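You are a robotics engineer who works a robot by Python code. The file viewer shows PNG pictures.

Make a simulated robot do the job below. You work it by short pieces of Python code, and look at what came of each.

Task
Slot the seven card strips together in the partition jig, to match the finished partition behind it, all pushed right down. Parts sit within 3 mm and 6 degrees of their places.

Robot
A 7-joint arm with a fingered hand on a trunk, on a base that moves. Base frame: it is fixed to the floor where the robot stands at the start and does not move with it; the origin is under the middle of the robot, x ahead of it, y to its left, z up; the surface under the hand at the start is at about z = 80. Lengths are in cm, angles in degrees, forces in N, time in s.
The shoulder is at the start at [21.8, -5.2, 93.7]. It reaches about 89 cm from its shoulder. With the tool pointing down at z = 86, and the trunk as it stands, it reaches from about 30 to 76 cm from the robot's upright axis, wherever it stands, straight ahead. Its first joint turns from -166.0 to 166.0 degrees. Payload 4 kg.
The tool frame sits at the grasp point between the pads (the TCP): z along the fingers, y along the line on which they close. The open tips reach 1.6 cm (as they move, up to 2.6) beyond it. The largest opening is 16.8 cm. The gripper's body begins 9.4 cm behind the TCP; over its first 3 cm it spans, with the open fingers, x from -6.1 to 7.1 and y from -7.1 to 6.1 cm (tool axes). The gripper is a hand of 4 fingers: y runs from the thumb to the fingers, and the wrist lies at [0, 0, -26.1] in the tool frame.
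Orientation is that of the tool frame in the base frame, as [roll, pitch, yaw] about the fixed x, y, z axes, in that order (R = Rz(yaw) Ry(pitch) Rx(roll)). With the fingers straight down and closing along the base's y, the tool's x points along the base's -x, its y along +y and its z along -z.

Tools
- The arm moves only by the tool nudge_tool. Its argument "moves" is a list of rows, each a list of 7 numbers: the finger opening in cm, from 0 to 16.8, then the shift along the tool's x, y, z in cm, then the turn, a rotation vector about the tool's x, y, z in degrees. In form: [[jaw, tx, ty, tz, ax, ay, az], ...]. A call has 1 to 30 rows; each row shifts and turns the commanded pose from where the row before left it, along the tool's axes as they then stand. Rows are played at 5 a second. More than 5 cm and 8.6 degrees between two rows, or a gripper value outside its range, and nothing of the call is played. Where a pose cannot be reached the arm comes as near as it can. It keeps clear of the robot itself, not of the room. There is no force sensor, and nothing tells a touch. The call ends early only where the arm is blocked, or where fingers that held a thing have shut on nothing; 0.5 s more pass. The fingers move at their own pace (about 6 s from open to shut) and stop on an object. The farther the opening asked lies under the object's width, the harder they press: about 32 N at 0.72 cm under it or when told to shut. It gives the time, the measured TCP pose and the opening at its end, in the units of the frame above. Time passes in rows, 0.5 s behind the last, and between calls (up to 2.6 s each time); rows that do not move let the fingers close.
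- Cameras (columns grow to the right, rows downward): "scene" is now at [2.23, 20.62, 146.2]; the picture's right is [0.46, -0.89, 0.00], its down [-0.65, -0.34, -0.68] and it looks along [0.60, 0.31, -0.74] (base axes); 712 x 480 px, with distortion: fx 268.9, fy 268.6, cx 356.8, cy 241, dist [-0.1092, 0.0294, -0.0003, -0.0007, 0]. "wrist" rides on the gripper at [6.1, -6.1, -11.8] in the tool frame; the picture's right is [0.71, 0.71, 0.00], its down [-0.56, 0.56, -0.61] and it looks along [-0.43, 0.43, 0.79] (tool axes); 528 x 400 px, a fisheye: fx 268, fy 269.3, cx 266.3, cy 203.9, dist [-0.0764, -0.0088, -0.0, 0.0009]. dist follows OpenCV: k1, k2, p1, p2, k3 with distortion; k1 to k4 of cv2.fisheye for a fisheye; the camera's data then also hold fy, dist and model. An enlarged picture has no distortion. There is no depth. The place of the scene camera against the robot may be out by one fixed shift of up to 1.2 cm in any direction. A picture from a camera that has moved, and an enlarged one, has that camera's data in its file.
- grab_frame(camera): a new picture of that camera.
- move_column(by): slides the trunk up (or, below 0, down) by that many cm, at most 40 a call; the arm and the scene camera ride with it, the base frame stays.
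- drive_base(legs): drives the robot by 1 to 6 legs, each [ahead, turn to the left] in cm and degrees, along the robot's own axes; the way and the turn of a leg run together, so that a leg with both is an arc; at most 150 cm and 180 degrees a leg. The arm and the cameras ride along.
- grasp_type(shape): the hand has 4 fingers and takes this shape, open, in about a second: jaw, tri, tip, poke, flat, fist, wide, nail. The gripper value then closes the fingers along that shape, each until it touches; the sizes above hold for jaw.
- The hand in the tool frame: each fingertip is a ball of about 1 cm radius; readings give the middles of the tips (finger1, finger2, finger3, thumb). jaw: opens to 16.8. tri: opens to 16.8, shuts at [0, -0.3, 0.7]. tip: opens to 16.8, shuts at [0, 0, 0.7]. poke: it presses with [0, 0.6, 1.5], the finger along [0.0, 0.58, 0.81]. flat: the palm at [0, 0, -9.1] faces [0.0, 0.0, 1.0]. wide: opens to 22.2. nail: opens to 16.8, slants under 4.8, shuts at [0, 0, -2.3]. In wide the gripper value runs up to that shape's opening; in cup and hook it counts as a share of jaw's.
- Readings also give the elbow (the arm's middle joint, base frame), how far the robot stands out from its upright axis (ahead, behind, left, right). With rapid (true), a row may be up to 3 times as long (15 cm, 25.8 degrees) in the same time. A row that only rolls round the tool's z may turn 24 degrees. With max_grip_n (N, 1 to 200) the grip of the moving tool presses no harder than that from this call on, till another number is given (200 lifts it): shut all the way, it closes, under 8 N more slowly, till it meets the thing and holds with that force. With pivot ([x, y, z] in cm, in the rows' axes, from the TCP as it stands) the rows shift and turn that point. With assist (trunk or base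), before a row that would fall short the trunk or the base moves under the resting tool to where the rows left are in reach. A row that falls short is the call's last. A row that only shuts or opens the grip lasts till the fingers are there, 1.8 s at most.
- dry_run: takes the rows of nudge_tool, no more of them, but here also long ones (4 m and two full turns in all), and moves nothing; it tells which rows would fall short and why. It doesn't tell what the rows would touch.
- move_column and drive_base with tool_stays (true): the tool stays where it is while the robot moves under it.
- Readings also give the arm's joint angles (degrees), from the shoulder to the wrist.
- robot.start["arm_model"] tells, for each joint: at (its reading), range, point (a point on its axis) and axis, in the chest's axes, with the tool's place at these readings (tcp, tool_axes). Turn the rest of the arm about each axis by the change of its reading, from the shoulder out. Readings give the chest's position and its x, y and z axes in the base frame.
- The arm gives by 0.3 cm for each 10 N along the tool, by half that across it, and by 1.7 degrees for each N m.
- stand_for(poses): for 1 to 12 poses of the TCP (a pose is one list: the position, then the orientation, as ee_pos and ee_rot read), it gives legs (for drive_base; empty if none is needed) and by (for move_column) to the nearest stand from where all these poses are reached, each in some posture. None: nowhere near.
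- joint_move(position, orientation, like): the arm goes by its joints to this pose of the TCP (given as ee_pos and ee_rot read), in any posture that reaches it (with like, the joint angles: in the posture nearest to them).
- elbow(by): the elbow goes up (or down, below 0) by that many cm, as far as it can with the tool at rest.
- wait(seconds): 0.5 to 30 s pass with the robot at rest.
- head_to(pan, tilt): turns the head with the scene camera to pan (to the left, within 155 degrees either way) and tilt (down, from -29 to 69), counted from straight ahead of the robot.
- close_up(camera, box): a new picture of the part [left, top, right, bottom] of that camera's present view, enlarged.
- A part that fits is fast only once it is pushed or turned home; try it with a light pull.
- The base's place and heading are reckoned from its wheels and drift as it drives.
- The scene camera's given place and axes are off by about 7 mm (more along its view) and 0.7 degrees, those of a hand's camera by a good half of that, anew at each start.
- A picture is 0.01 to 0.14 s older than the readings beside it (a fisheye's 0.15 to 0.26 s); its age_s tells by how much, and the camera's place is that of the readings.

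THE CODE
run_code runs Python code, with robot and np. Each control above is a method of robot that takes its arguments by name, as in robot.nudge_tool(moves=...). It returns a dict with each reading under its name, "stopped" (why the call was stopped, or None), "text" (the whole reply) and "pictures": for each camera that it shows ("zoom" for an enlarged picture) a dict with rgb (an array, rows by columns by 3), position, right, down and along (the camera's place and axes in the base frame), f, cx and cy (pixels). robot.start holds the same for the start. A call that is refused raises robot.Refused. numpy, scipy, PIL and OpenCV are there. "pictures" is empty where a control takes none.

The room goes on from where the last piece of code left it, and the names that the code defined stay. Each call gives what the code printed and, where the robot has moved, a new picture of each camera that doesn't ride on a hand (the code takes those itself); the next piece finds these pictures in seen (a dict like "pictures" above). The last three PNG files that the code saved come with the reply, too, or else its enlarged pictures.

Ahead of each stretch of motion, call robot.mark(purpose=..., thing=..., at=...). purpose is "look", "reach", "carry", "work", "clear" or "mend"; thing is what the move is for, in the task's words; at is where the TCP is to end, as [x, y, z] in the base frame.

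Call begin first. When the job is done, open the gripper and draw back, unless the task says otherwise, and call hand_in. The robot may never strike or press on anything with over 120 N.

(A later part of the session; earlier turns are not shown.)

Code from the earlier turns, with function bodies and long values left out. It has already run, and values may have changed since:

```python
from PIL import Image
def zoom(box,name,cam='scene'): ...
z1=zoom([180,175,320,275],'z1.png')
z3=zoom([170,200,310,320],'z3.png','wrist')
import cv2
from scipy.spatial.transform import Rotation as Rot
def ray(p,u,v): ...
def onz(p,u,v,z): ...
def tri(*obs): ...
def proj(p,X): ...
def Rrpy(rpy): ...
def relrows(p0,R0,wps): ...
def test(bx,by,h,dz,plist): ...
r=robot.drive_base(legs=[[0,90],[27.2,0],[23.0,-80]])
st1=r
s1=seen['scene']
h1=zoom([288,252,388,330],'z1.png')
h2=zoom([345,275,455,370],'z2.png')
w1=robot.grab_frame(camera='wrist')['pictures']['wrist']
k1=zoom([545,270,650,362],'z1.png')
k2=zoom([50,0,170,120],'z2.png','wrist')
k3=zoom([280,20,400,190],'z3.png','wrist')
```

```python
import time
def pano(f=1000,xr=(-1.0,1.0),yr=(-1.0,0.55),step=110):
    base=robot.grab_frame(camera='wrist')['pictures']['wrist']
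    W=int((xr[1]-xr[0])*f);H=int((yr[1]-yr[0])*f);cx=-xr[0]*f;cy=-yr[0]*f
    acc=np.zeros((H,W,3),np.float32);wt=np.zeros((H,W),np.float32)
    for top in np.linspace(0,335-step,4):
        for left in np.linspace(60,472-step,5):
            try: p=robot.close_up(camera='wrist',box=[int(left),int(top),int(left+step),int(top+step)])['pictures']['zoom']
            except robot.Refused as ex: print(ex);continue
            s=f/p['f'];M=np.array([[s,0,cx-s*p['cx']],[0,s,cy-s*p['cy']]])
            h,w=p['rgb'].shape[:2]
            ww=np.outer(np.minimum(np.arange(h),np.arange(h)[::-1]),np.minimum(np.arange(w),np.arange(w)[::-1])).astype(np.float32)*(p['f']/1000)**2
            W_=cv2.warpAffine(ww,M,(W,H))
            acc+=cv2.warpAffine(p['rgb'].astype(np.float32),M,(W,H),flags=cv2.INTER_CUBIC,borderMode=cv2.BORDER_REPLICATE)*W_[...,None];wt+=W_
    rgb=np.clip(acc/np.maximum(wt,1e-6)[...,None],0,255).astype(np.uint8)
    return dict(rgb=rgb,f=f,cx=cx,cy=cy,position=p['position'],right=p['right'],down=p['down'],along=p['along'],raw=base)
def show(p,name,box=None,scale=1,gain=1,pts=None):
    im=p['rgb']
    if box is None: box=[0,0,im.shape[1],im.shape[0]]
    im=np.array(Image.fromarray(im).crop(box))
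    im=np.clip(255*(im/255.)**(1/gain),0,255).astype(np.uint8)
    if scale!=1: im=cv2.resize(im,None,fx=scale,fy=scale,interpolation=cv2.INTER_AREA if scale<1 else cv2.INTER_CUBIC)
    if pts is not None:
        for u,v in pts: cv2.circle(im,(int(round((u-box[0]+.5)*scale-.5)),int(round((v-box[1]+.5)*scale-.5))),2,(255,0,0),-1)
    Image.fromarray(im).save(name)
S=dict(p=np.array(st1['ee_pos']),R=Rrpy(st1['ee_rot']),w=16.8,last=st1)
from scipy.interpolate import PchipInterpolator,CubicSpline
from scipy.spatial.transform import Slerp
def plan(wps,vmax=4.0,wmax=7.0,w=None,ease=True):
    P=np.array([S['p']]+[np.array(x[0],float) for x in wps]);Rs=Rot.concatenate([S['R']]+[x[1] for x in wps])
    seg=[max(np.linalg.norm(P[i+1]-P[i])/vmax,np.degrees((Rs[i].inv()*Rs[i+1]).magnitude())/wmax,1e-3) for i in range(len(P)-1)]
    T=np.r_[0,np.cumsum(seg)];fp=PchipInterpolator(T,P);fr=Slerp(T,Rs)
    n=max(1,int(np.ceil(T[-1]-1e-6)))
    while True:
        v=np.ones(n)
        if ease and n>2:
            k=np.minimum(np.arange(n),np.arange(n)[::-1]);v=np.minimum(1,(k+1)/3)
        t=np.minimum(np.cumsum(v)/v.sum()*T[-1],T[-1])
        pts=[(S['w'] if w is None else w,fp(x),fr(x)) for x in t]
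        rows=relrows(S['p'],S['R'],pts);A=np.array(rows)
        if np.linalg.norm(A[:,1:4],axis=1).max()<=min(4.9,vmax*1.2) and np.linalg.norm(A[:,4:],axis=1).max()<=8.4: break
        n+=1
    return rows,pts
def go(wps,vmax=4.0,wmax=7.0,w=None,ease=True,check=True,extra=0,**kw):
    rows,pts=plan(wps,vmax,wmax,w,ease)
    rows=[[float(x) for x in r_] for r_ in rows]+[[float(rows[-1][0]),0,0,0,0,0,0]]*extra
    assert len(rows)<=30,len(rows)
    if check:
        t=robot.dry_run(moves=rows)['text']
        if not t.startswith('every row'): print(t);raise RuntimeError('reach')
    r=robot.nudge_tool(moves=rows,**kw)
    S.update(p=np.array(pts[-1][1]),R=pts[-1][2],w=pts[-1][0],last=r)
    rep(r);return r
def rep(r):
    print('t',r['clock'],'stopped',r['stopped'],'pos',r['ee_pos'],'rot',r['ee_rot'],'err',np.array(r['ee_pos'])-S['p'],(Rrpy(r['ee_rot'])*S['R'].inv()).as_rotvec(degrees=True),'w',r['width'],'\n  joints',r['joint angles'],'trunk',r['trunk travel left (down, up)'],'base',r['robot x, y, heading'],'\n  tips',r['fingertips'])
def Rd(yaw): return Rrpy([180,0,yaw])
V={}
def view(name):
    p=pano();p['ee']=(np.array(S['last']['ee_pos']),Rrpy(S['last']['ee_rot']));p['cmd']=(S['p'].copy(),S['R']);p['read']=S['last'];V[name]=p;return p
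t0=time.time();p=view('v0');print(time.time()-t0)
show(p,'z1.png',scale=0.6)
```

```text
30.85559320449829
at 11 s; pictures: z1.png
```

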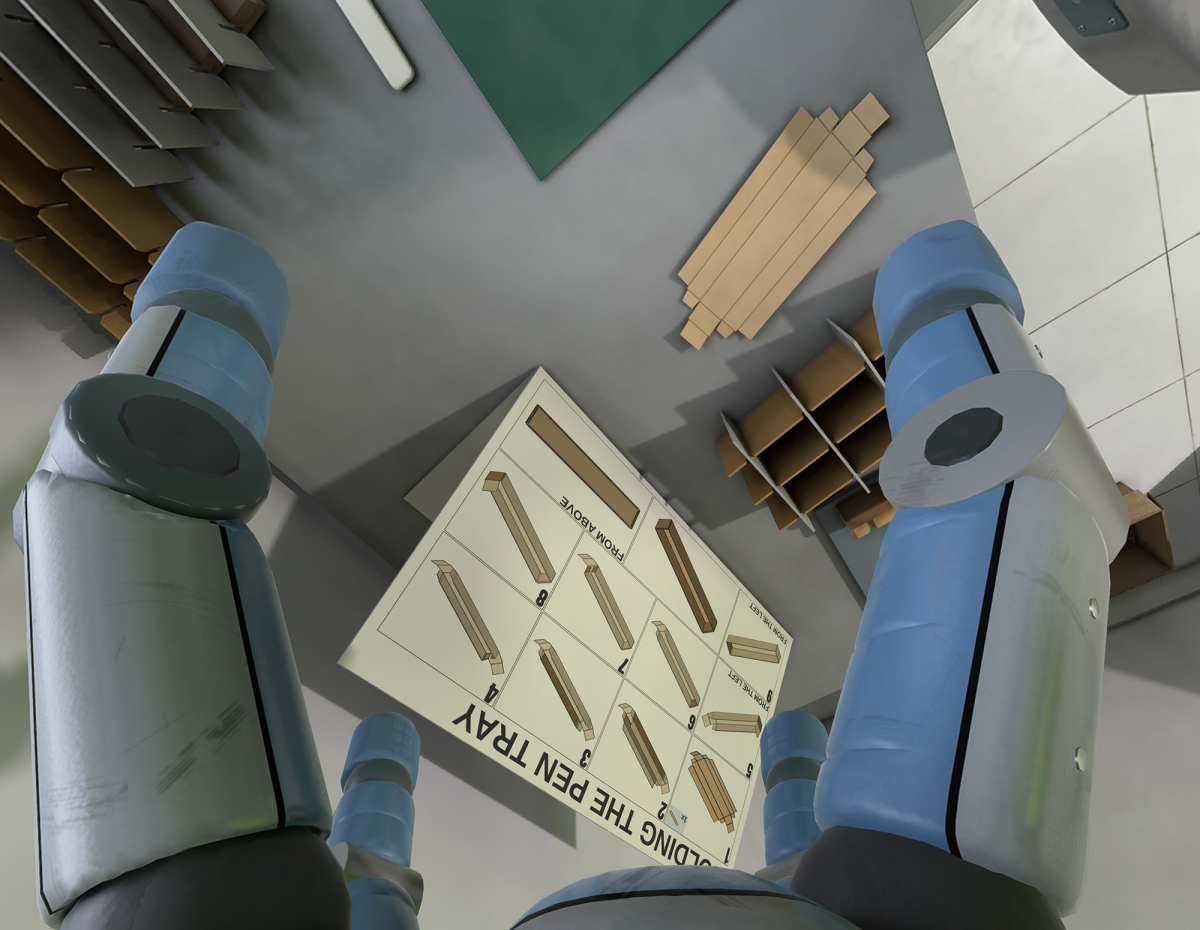

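```python
robot.mark(purpose='reach',thing='first long card strip',at=[83,30,85.5])
r=go([([69,35,103],Rd(158))],w=9)
p=view('v1');show(p,'z1.png',scale=0.6)
```

```text
t 12.9 stopped None pos [69.13, 34.84, 102.98] rot [179.9, -0.1, 158.1] err [ 0.13 -0.16 -0.02] [0.13 0.06 0.1 ] w 8.94 
  joints [38.6, -22.6, 9.9, 98.9, -0.1, 71.4, -73.0] trunk [-58.0, 1.0] base [12.28, 44.61, 11.0] 
  tips [[5.36, -0.03, 0.55], [-0.07, 5.45, 0.6], [-5.44, 0.01, 0.57], [0.02, -5.32, 0.58]]
at 13 s; pictures: scene, z1.png
```

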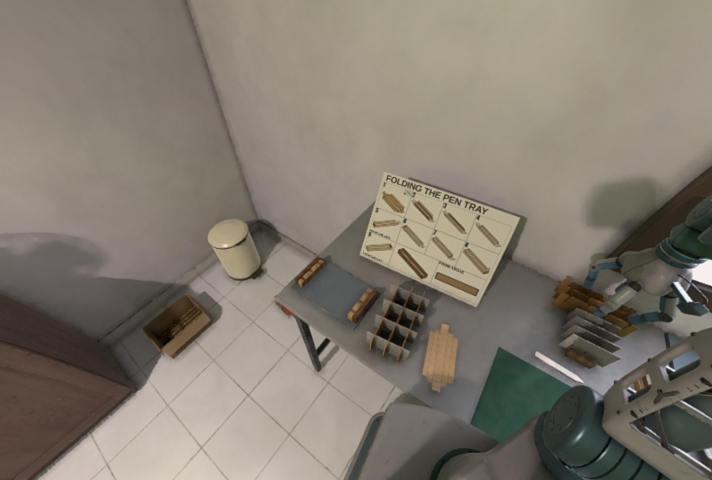

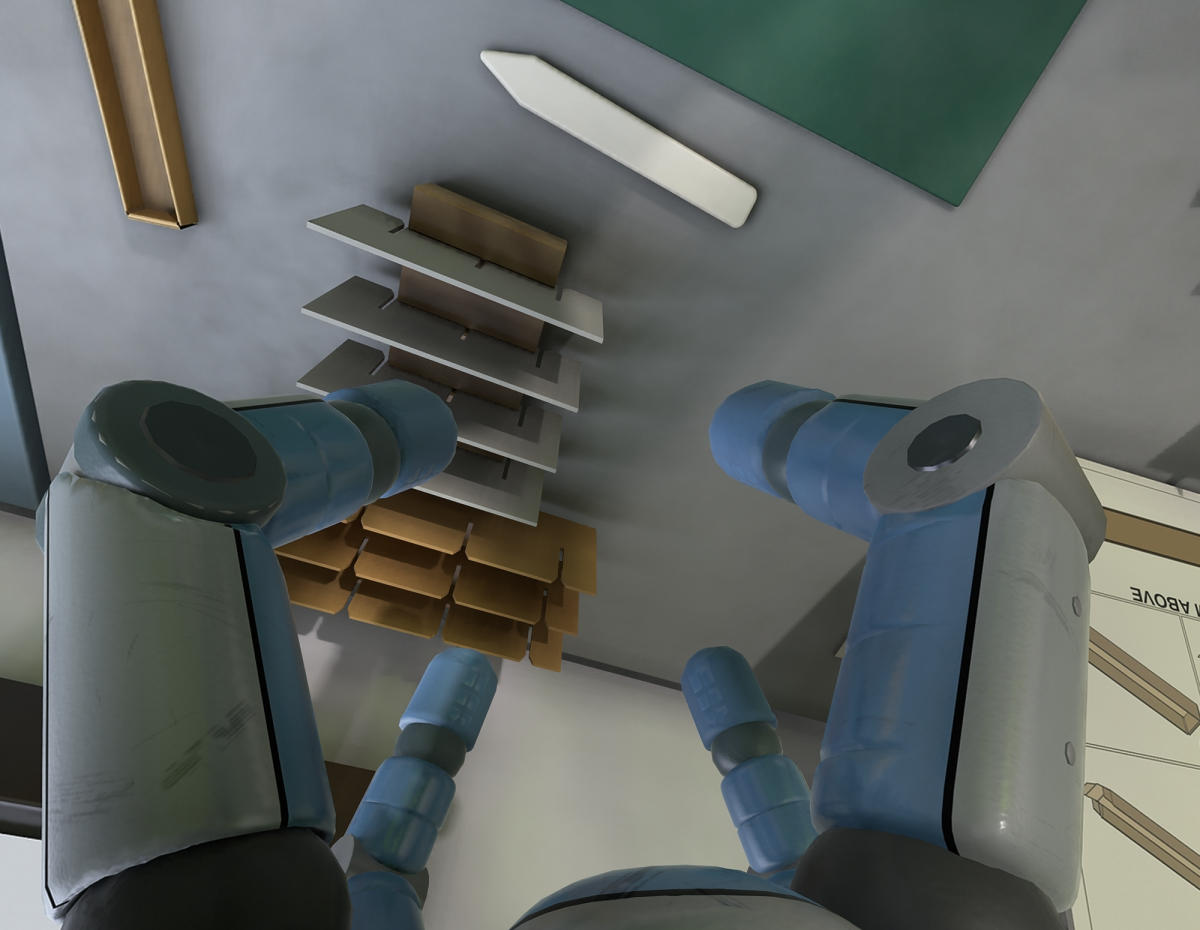

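```python
r=go([([77,30.3,94],Rd(138))],w=3.0)
p=view('v2');show(p,'z1.png',scale=0.6)
m1=zoom([560,200,712,380],'z2.png')
```

```text
t 14.3 stopped None pos [76.94, 30.02, 94.05] rot [179.8, 0.0, 137.8] err [-0.06 -0.28  0.05] [ 0.15 -0.13 -0.2 ] w 3.21 
  joints [36.1, -14.0, 32.5, 84.3, -0.4, 63.1, -58.8] trunk [-58.0, 1.0] base [12.28, 44.61, 11.0] 
  tips [[1.47, 0.04, 0.06], [0.0, 1.47, 0.08], [-1.39, 0.06, 0.15], [0.09, -1.81, 0.33]]
at 14 s; pictures: scene, z1.png, z2.png
```

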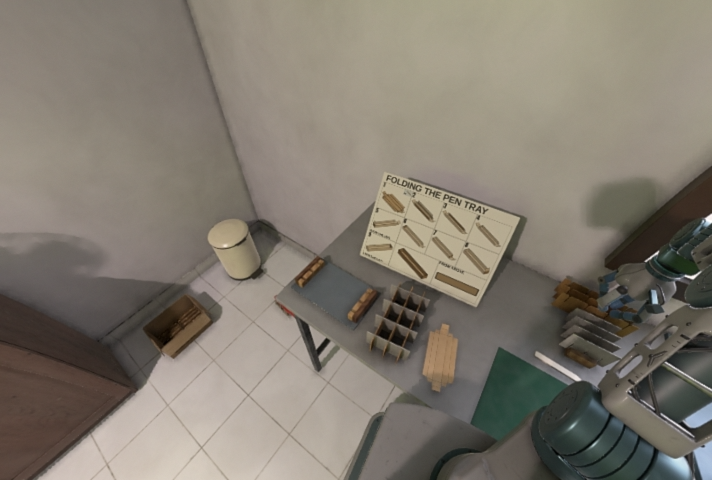

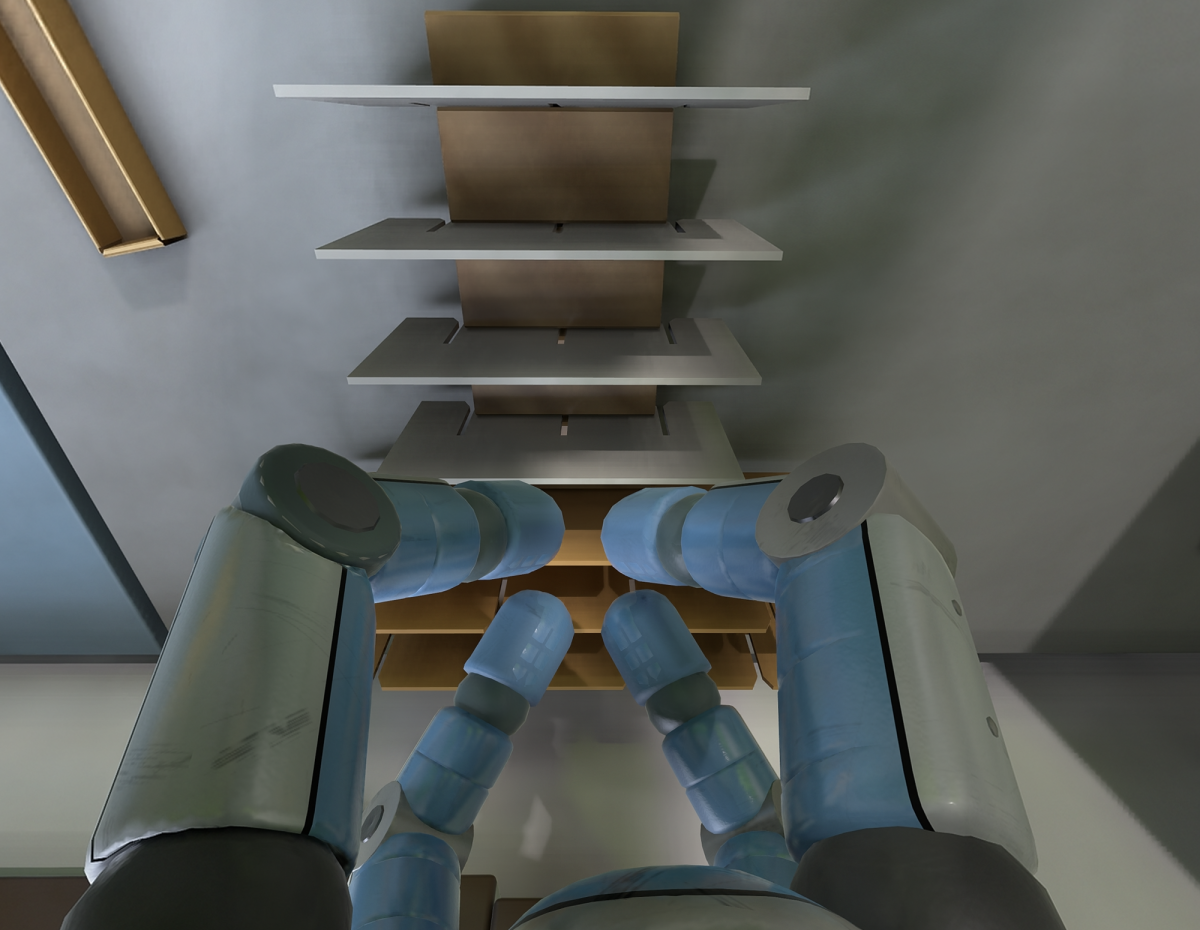

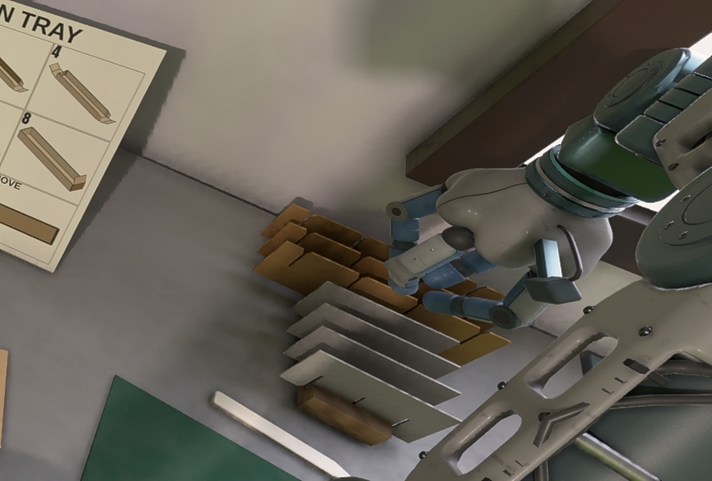

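```python
g=robot.grab_frame(camera='wrist');print(g.keys());print(g['text'])
print(robot.dry_run(moves=[[3.0,0,0,0,0,0,0]])['text'])
for k in V:
    p=V[k];pe,Re=p['ee'];pc,Rc=p['cmd']
    print(k,p['position'],Re.inv().apply(p['position']-pe),Rc.inv().apply(p['position']-pc),np.round(Re.inv().apply(p['along']),4).tolist(),np.round(Rc.inv().apply(p['along']),4).tolist(), p['raw']['position'])
show(V['v1'],'z1.png',box=[450,280,1050,1140],scale=1.5,gain=1.3)
show(V['v2'],'z2.png',box=[420,0,1420,1200],scale=1,gain=1.3)
show(V['v0'],'z3.png',box=[0,0,500,600],scale=2,gain=1.5)
```

```text
dict_keys(['stopped', 'text', 'taken', 'pictures'])
taken
every row is in reach
fingertips at the last pose, as now bent (base frame): [[75.9, 31.1, 93.9], [78.1, 31.2, 93.9], [78.1, 29.2, 93.9], [75.9, 28.8, 93.7]]
v0 [ 51.74  49.17 133.38] [  6.08  -6.22 -11.89] [  6.08  -6.22 -11.89] [-0.4343, 0.4331, 0.7898] [-0.4343, 0.4331, 0.7898] [ 51.74  49.17 133.38]
v1 [ 61.3   31.56 114.84] [  6.06  -5.94 -11.86] [  5.85  -6.07 -11.84] [-0.4345, 0.4322, 0.7902] [-0.4324, 0.4343, 0.7902] [ 61.3   31.56 114.84]
v2 [ 68.32  29.6  105.89] [  6.1   -6.06 -11.86] [  5.98  -6.33 -11.89] [-0.4351, 0.4336, 0.7891] [-0.4366, 0.4348, 0.7876] [ 68.32  29.6  105.89]
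at 14 s; pictures: scene, z1.png, z2.png, z3.png
```

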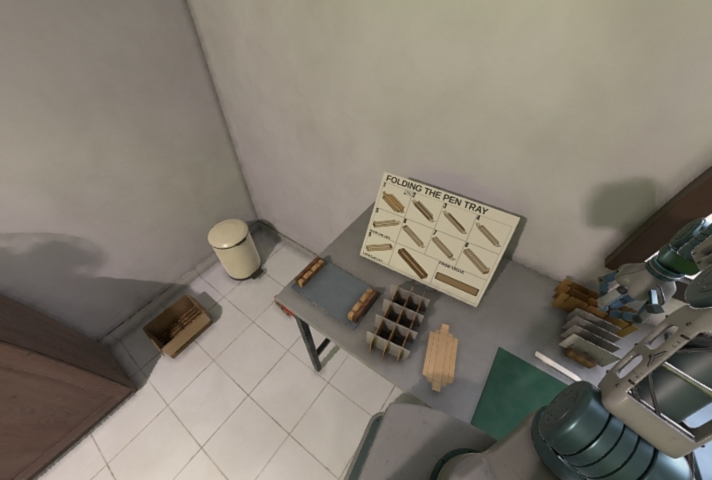

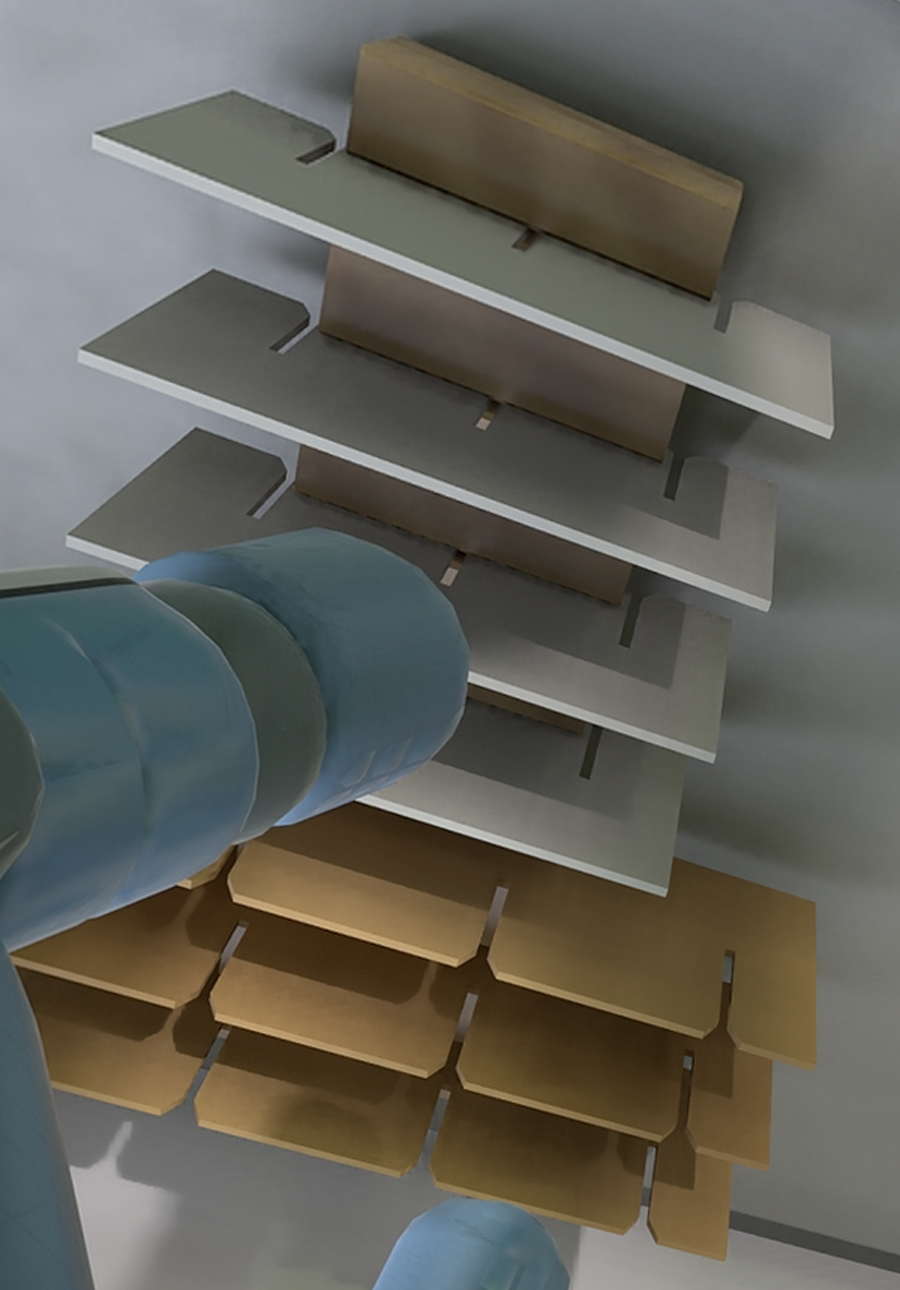

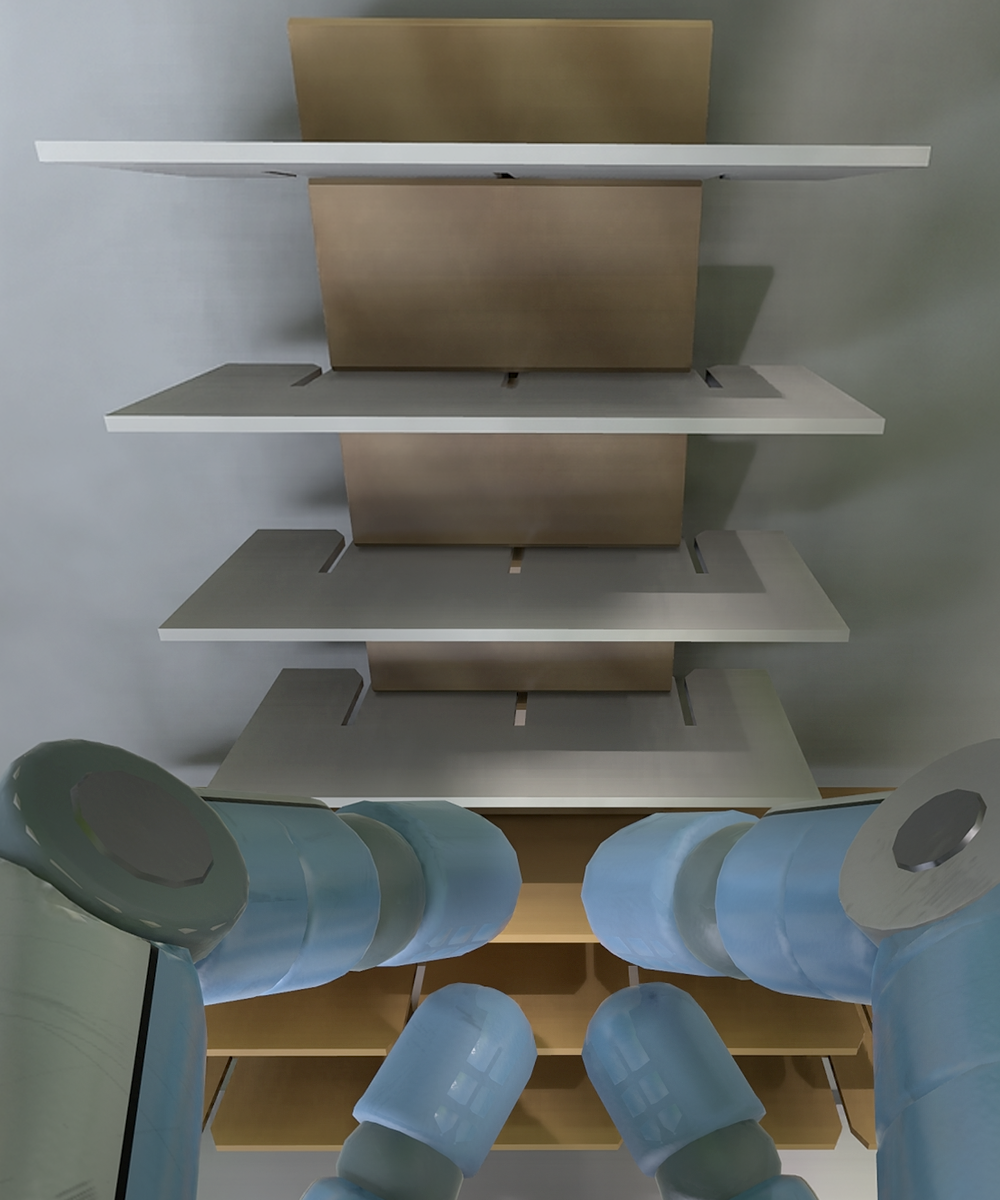

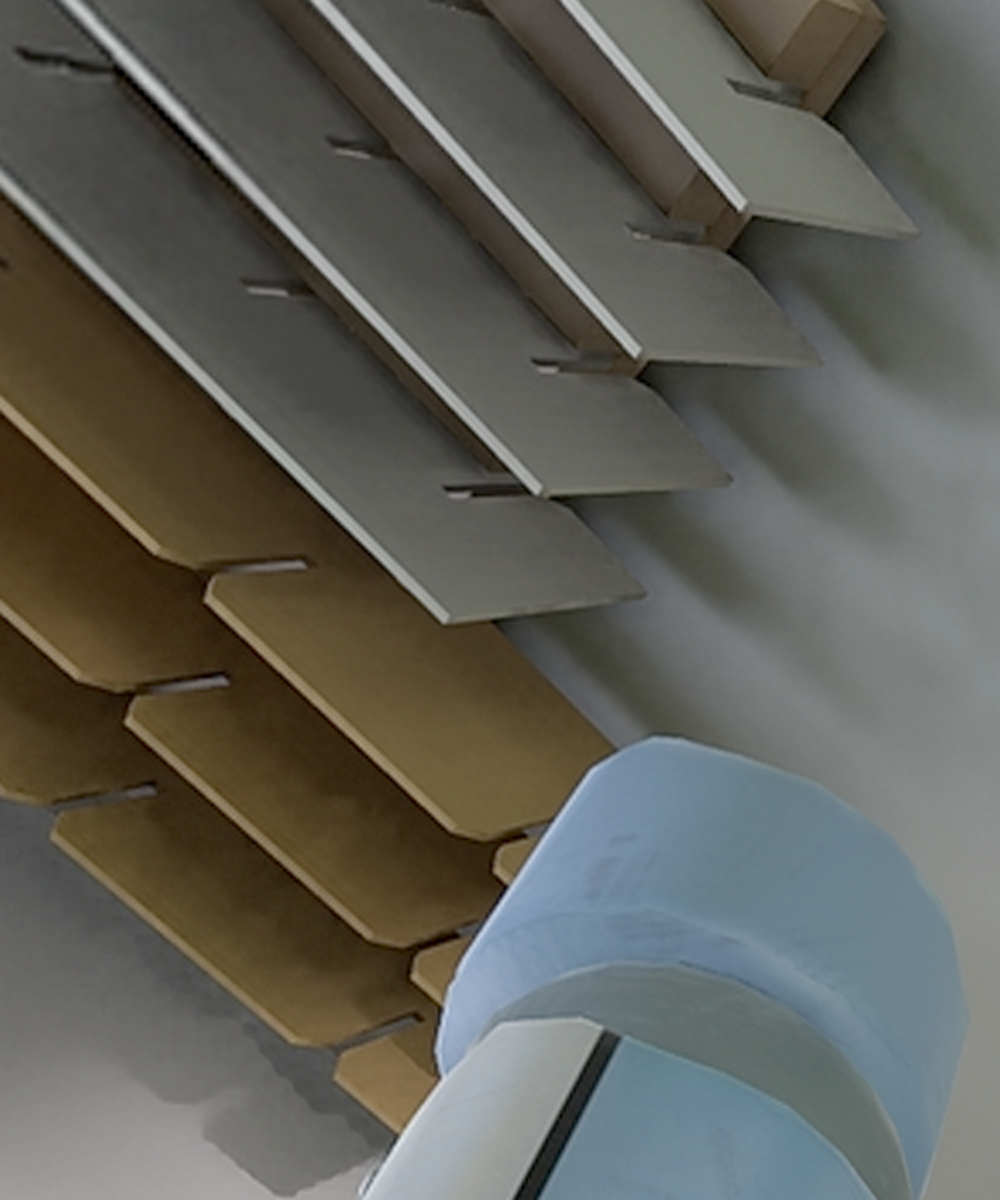

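```python
from scipy.optimize import least_squares
def unc(box,s): return lambda x,y:(box[0]+(x+.5)/s-.5,box[1]+(y+.5)/s-.5)
u1=unc([450,280],1.5);u2=unc([420,0],1);u0=unc([0,0],2)
V['z3']=z3
# (view, uv, strip i, face(-1 front,+1 back), s-expression, z-expression)
OB=[]
def ob(v,uv,i,fc,s,z): OB.append((v,uv,i,fc,s,z))
for i,pp in enumerate([[(93,134),(92,149),(834,424),(829,439),(233,90),(831,336)],[(79,349),(78,362),(772,599),(767,612),(215,269),(778,483)],[(67,535),(66,546),(717,752),(713,763),(197,428),(730,618)],[None,None,(668,887),(664,896),None,None]]):
    for q,(fc,s,z) in zip(pp,[(-1,'-Lg','H'),(1,'-Lg','H'),(-1,'Lg','H'),(1,'Lg','H'),(-1,'-Lg','0'),(-1,'Lg','0')]):
        if q: ob('v1',u1(*q),i,fc,s,z)
for i,pp in enumerate([[(35,141),(39,162),(931,146),(928,166),None,None],[(105,415),(108,432),(885,419),(883,434),(227,364),(806,366)],[(159,628),(161,641),(850,629),(848,642),(257,530),(786,531)],[None,None,None,None,(282,669),(769,670)]]):
    for q,(fc,s,z) in zip(pp,[(-1,'-Lg','H'),(1,'-Lg','H'),(-1,'Lg','H'),(1,'Lg','H'),(-1,'-Lg','0'),(-1,'Lg','0')]):
        if q: ob('v2',u2(*q),i,fc,s,z)
for i,(a_,b_) in enumerate([((748,205),(919,232)),((643,352),(822,361)),((544,488),(733,479)),((452,616),(647,593))]):
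    ob('v0',u0(*a_),i,-1,'Lg','H');ob('v0',u0(*b_),i,-1,'Lg','0')
for i,pp in zip([4,5,6],[[(815,1069),(705,1038),(496,982),(459,967),(233,903)],[(768,1170),(662,1142),(464,1090),(429,1077),(215,1022)],[(725,1261),(624,1234),(435,1186),(402,1176),(199,1126)]]):
    for q,s in zip(pp,['Lb','1.5*pb-ch','.5*pb+ch','.5*pb-ch','-.5*pb+ch']): ob('v1',u1(*q),i,1,s,'H')
ob('v1',u1(816,901),4,-1,'Lb','0')
for i,pp in zip([4,5,6],[[(155,557),(204,600),(451,835)],[(77,681),(124,722),(370,942)],[None,(50,837),(293,1045)]]):
    for q,s in zip(pp,['.5*pb-ch','.5*pb+ch','1.5*pb-ch']):
        if q: ob('v0',u0(*q),i,1,s,'H')
ob('v2',u2(856,1055),5,1,'1.5*pb-ch','H');ob('v2',u2(836,1149),6,1,'1.5*pb-ch','H');ob('v2',u2(215,1151),6,1,'-1.5*pb+ch','H')
for i,(a_,b_) in enumerate([((443,249),(301,159)),((408,271),(267,188)),((374,293),(235,213)),((342,315),(204,238))]):
    ob('z3',a_,i,0,'Lg','H');ob('z3',b_,i,0,'-Lg','H')
ob('z3',(359,358),4,0,'Lb','H');ob('z3',(117,232),4,0,'-Lb','H');ob('z3',(308,85),0,-1,'-Lg','0')
def camR(p): return Rot.from_matrix(np.stack([p['right'],p['down'],p['along']],1))
def corr(p,he,dv=np.zeros(6)):
    R=camR(p);q={k:p[k] for k in p if k in('f','cx','cy','rgb','fy','dist','model')}
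    q['position']=p['position']+R.apply(he[:3])+dv[:3]
    M=(Rot.from_rotvec(dv[3:],degrees=True)*R*Rot.from_rotvec(he[3:],degrees=True)).as_matrix()
    q['right'],q['down'],q['along']=M.T
    return q
class Fit:
    def __init__(s): s.x0={};s.sig={}
    def add(s,n,v,sig): s.x0[n]=np.atleast_1d(np.array(v,float));s.sig[n]=np.ones(len(s.x0[n]))*sig
    def un(s,x):
        d={};i=0
        for n,v in s.x0.items(): d[n]=x[i:i+len(v)] if len(v)>1 else x[i];i+=len(v)
        return d
    def solve(s,fn):
        x0=np.concatenate(list(s.x0.values()));sg=np.concatenate(list(s.sig.values()))
        r=least_squares(lambda x:np.r_[np.ravel(fn(s.un(x))),(x-x0)/sg],x0)
        s.sd=s.un(np.sqrt(np.diag(np.linalg.inv(r.jac.T@r.jac))));s.x=s.un(r.x);s.res=fn(s.x);return s.x
def rackres(d):
    cams={v:corr(V[v],d['he'],d[v]) for v in set(o[0] for o in OB)}
    Rr=Rot.from_euler('z',d['yaw'],degrees=True);out=[]
    for v,uv,i,fc,s,z in OB:
        z=eval(z,{},d);X=d['o']+Rr.apply([i*d['p']+fc*d['t']/2+d['dx'][i]+d['lean'][i]*(z-1)/6,eval(s,{},d)+d['dy'][i],z])
        out.append(proj(cams[v],X)[0]-uv)
    return np.array(out)
def mkrack():
    F=Fit()
    F.add('he',np.zeros(6),[.3,.3,.3,.35,.35,.35])
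    for v in sorted(set(o[0] for o in OB)): F.add(v,np.zeros(6),[.08,.08,.05,.1,.1,.12] if v!='z3' else [2,2,.1,.1,.1,2])
    for n,v,s in [('o',[70,29,79.5],5),('yaw',3,5),('p',3.3,1),('t',.25,.2),('H',6.5,2),('Lg',6.1,2),('Lb',10.6,2),('pb',5.5,2),('ch',.5,1),('dx',np.zeros(7),.02),('lean',np.zeros(7),.05),('dy',np.zeros(7),.05)]: F.add(n,v,s)
    return F
F=mkrack();d=F.solve(rackres)
for k in d: print(k,np.round(d[k],3),np.round(F.sd[k],3))
print(np.sqrt((F.res**2).mean()),np.abs(F.res).max())
zoom([200,150,340,290],'z1.png','wrist');
```

```text
he [ 0.26 -0.46 -0.34 -0.23  0.14  0.14] [0.18 0.23 0.26 0.1  0.2  0.23]
v0 [ 0.03 -0.06 -0.01  0.01 -0.03  0.05] [0.07 0.07 0.05 0.08 0.08 0.09]
v1 [-0.06  0.05  0.08  0.06 -0.02 -0.05] [0.06 0.06 0.04 0.07 0.07 0.08]
v2 [ 0.03  0.01 -0.07 -0.04  0.05 -0.01] [0.07 0.07 0.04 0.08 0.08 0.08]
z3 [-0.45  1.8   0.02  0.01  0.01  0.46] [0.29 0.24 0.09 0.09 0.09 0.19]
o [67.21 28.6  81.43] [0.17 0.19 0.33]
yaw 2.542 0.302
p 3.188 0.014
t 0.215 0.006
H 6.848 0.035
Lg 5.968 0.024
Lb 10.398 0.045
pb 5.494 0.024
ch 0.412 0.009
dx [ 0.  0. -0. -0. -0.  0.  0.] [0.02 0.01 0.01 0.01 0.02 0.02 0.02]
lean [-0.01 -0.01 -0.01  0.01  0.03  0.02  0.01] [0.02 0.01 0.02 0.02 0.03 0.03 0.03]
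dy [ 0.01  0.01  0.01  0.   -0.01 -0.02 -0.02] [0.02 0.02 0.02 0.02 0.02 0.02 0.02]
0.6736269599989297 2.3598630391391
at 14 s; pictures: z1.png
```

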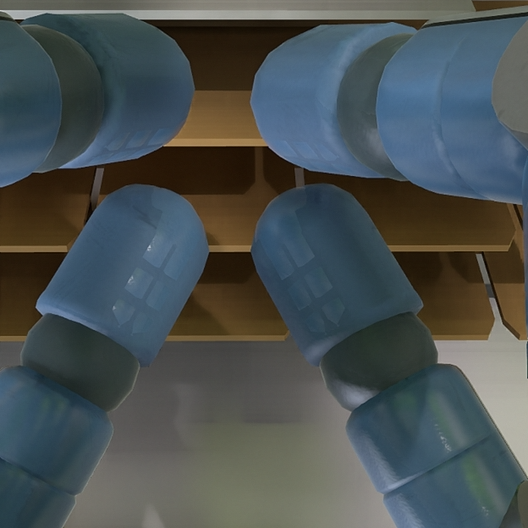

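```python
al=np.array([-.4346,.433,.7897]);al/=np.linalg.norm(al)
rt=np.mean([V[k]['ee'][1].inv().apply(V[k]['right']) for k in['v0','v1','v2']],0);rt-=al*(al@rt);rt/=np.linalg.norm(rt)
CT=dict(position=np.array([6.08,-6.08,-11.86]),right=rt,down=np.cross(al,rt),along=al,f=1000,cx=1000,cy=1000)
print(CT)
def ball(cam,c,r=1,n=40):
    v=np.array(c)-cam['position'];D=np.linalg.norm(v);v/=D
    a=np.cross(v,[0,0,1.]);a/=np.linalg.norm(a);b=np.cross(v,a);t=np.linspace(0,2*np.pi,n,endpoint=False)
    return proj(cam,cam['position']+v+np.tan(np.arcsin(r/D))*(np.outer(np.cos(t),a)+np.outer(np.sin(t),b)))
def tips(r,z): return [[r,0,z],[0,r,z],[-r,0,z],[0,-r,z]]
c_=corr(CT,np.array([.3,0,0,0,0,0]))
show(V['v1'],'z1.png',box=[500,580,1460,1320],scale=1.25,pts=np.vstack([ball(c_,t) for t in tips(5.39,.58)]))
show(V['v0'],'z2.png',box=[150,330,1800,1400],scale=.8,pts=np.vstack([ball(c_,t) for t in tips(9.32,.66)]))
show(V['v2'],'z3.png',box=[650,750,1300,1250],scale=1.6,pts=np.vstack([ball(c_,t) for t in tips(2.0,.4)]))
```

```text
{'position': array([  6.08,  -6.08, -11.86]), 'right': array([0.71, 0.71, 0.  ]), 'down': array([-0.56,  0.56, -0.61]), 'along': array([-0.43,  0.43,  0.79]), 'f': 1000, 'cx': 1000, 'cy': 1000}
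at 14 s; pictures: z1.png, z2.png, z3.png
```

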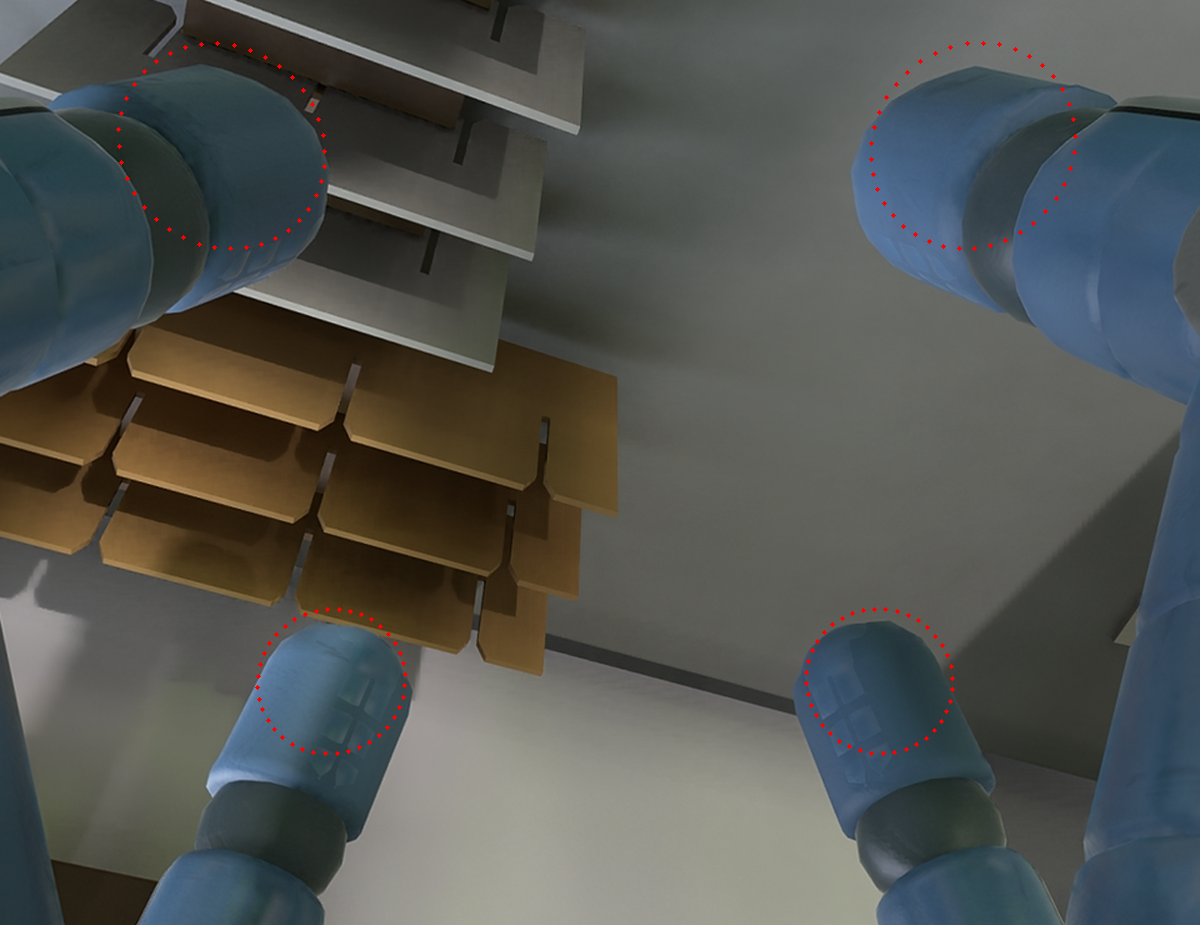

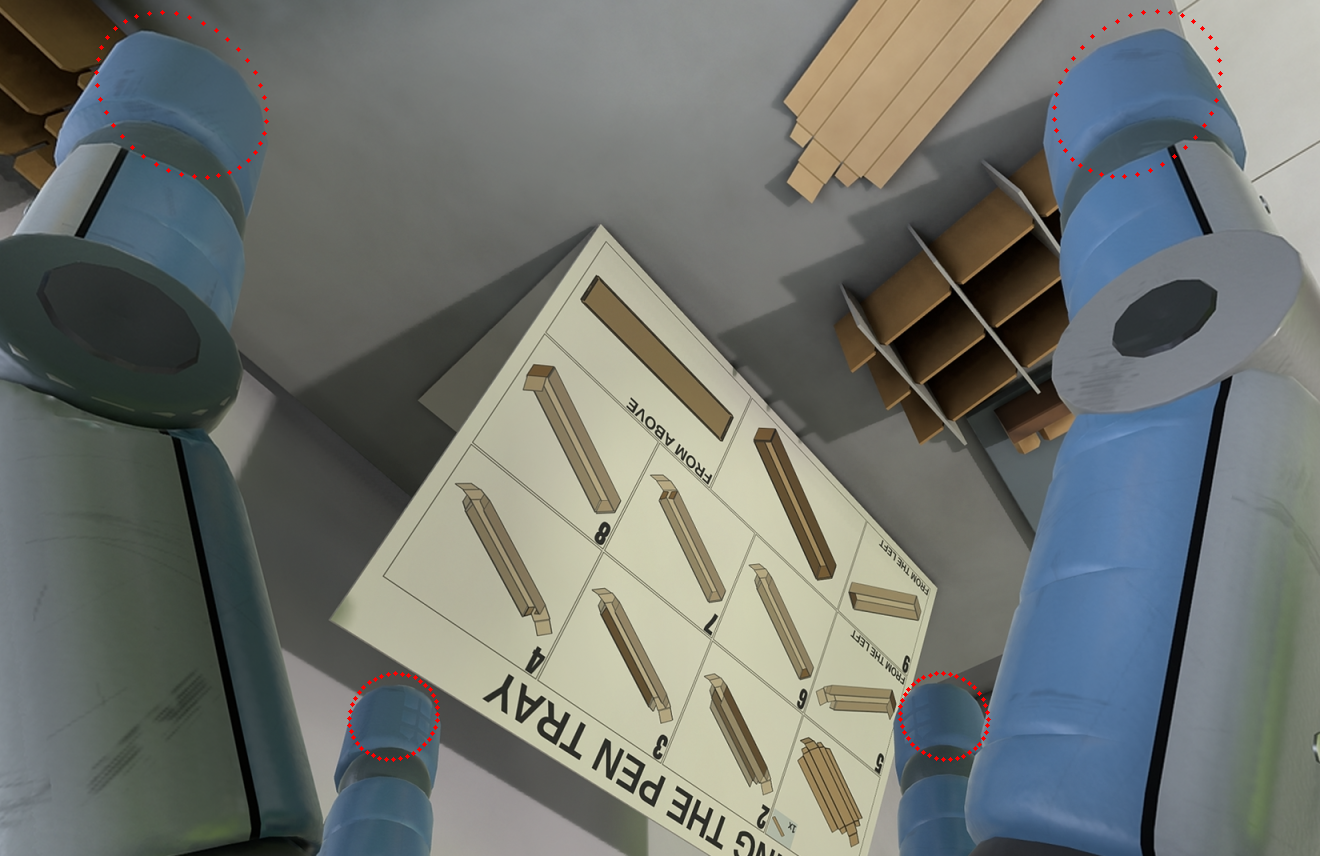

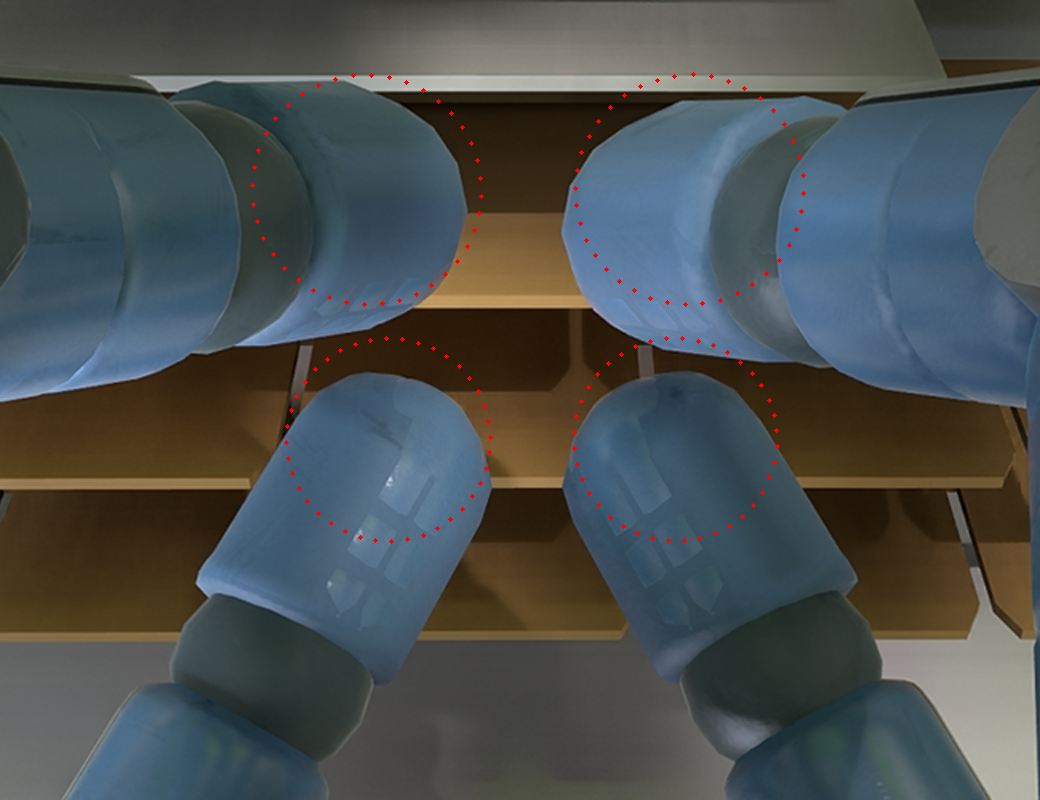

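```python
TIPOB=[]
for T_,sc,sh in [(tips(5.39,.58),1.25,[(-17,24),(-9,13),(2,15),(2,20)]),(tips(9.32,.66),.8,[(-8,18),(-5,10),(0,11),(-3,19)])]:
    for t,s_ in zip(T_,sh): TIPOB.append((t,proj(c_,t)[0]+np.array(s_)/sc))
def tipres(d):
    c=corr(CT,d['he']);c['f']=c['f']*(1+d.get('fs',0))
    return np.array([(proj(c,t)[0]-uv)/7 for t,uv in TIPOB])
def camv(d,v):
    c=corr(V[v],d['he'],d[v] if v in d else np.zeros(6));c['f']=c['f']*(1+d.get('fs',0));return c
def rackpt(d,i,fc,s,z):
    return d['o']+Rot.from_euler('z',d['yaw'],degrees=True).apply([i*d['p']+fc*d['t']/2+d['dx'][i]+d['lean'][i]*(z-1)/6,s+d['dy'][i],z])
def rackres(d):
    cams={v:camv(d,v) for v in set(o[0] for o in OB)}
    return np.array([proj(cams[v],rackpt(d,i,fc,eval(s,{},d),eval(z,{},d)))[0]-uv for v,uv,i,fc,s,z in OB])
for sg in [.02,1e-5]:
    F=mkrack();F.add('fs',0,sg);d=F.solve(lambda d:np.vstack([rackres(d),tipres(d)]))
    for k in d:
        if k not in('dx','dy','lean'): print(k,np.round(d[k],4),np.round(F.sd[k],4))
    print(np.sqrt((F.res**2).mean()),np.abs(F.res).max())
    print([rackpt(d,i,0,0,d['H']) for i in (4,5,6)])
    print('window corner',tri((camv(d,'z3'),179,470),(camv(d,'v2'),495/.6,875/.6),(corr(k2,d['he'],d['v0']),286,491)))
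    print('table back',onz(camv(d,'v2'),1100/.6,653/.6,d['o'][2]),onz(camv(d,'v2'),100/.6,655/.6,d['o'][2]))
    print('mat corner',tri((camv(d,'v0'),542/.6,180/.6),(camv(d,'v1'),957/.6,206/.6)))
```

```text
he [ 0.33 -0.28 -0.11 -0.24  0.12  0.1 ] [0.05 0.05 0.07 0.1  0.13 0.14]
v0 [ 0.07 -0.09  0.   -0.02 -0.07  0.06] [0.07 0.07 0.05 0.08 0.08 0.08]
v1 [-0.07  0.03  0.09  0.07 -0.01 -0.05] [0.05 0.06 0.04 0.07 0.07 0.08]
v2 [ 0.    0.06 -0.09 -0.01  0.06 -0.01] [0.06 0.06 0.04 0.08 0.07 0.08]
z3 [-0.45  1.61  0.02  0.02  0.01  0.44] [0.21 0.2  0.09 0.09 0.09 0.19]
o [67.45 28.73 81.26] [0.08 0.07 0.13]
yaw 2.5523 0.1868
p 3.2003 0.0124
t 0.2162 0.0063
H 6.8653 0.0342
Lg 5.9903 0.0205
Lb 10.4364 0.0402
pb 5.5152 0.0216
ch 0.4137 0.0088
fs -0.0008 0.0026
0.6625582094366971 2.3753771820530574
[array([80.26, 29.29, 88.13]), array([83.46, 29.43, 88.13]), array([86.64, 29.57, 88.13])]
window corner (array([89.01, 30.8 , 95.68]), [1.05, 3.5, 2.71])
table back [89.77 59.19 81.26] [92.37  3.38 81.26]
mat corner (array([56.52, 49.14, 79.87]), [0.12, 0.12])
he [ 0.34 -0.28 -0.12 -0.24  0.11  0.11] [0.05 0.05 0.06 0.09 0.13 0.14]
v0 [ 0.07 -0.1   0.   -0.02 -0.07  0.06] [0.07 0.07 0.05 0.08 0.08 0.08]
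v1 [-0.07  0.03  0.09  0.07 -0.01 -0.06] [0.05 0.06 0.04 0.07 0.07 0.08]
v2 [ 0.    0.06 -0.09 -0.    0.06 -0.01] [0.06 0.06 0.04 0.08 0.07 0.08]
z3 [-0.46  1.6   0.03  0.02  0.    0.45] [0.21 0.2  0.09 0.09 0.09 0.19]
o [67.45 28.74 81.26] [0.08 0.07 0.13]
yaw 2.5458 0.1856
p 3.1998 0.0123
t 0.216 0.0063
H 6.8671 0.0337
Lg 5.9896 0.0204
Lb 10.4339 0.0393
pb 5.5138 0.0212
ch 0.4136 0.0087
fs -0.0 0.0
0.6616725327731149 2.3778464944459756
[array([80.27, 29.3 , 88.13]), array([83.46, 29.43, 88.13]), array([86.65, 29.57, 88.13])]
window corner (array([89.01, 30.8 , 95.69]), [1.05, 3.49, 2.7])
table back [89.78 59.18 81.26] [92.38  3.39 81.26]
mat corner (array([56.53, 49.14, 79.86]), [0.12, 0.12])
at 14 s; pictures: none, as the robot has not moved
```

```python
RK=d;HE=d['he'].copy()
print('sill corner',tri((camv(d,'z3'),106,426),(camv(d,'v2'),495/.6,875/.6),(corr(k2,d['he'],d['v0']),230,446)))
print('frame corner',tri((camv(d,'z3'),179,470),(corr(k2,d['he'],d['v0']),286,491)))
YR=135+RK['yaw']
r=go([([80.3,29.5,91.0],Rd(YR+.1))],w=3.0,vmax=2.5)
p=view('v3');show(p,'z1.png',scale=0.6)
m1=zoom([560,200,712,380],'z2.png')
```

```text
sill corner (array([91.39, 27.03, 93.85]), [0.08, 0.05, 0.11])
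frame corner (array([90.69, 33.03, 94.93]), [0.02, 0.02])
t 15.2 stopped None pos [80.16, 29.22, 91.09] rot [-180.0, -0.3, 137.4] err [-0.14 -0.28  0.09] [ 0.2   0.22 -0.25] w 3.01 
  joints [34.5, -11.6, 42.9, 73.2, -0.5, 64.3, -59.0] trunk [-58.0, 1.0] base [12.28, 44.61, 11.0] 
  tips [[2.33, -0.03, 0.7], [0.03, 2.44, 0.66], [-2.46, -0.06, 0.72], [0.01, -2.51, 0.68]]
at 15 s; pictures: scene, z1.png, z2.png
```

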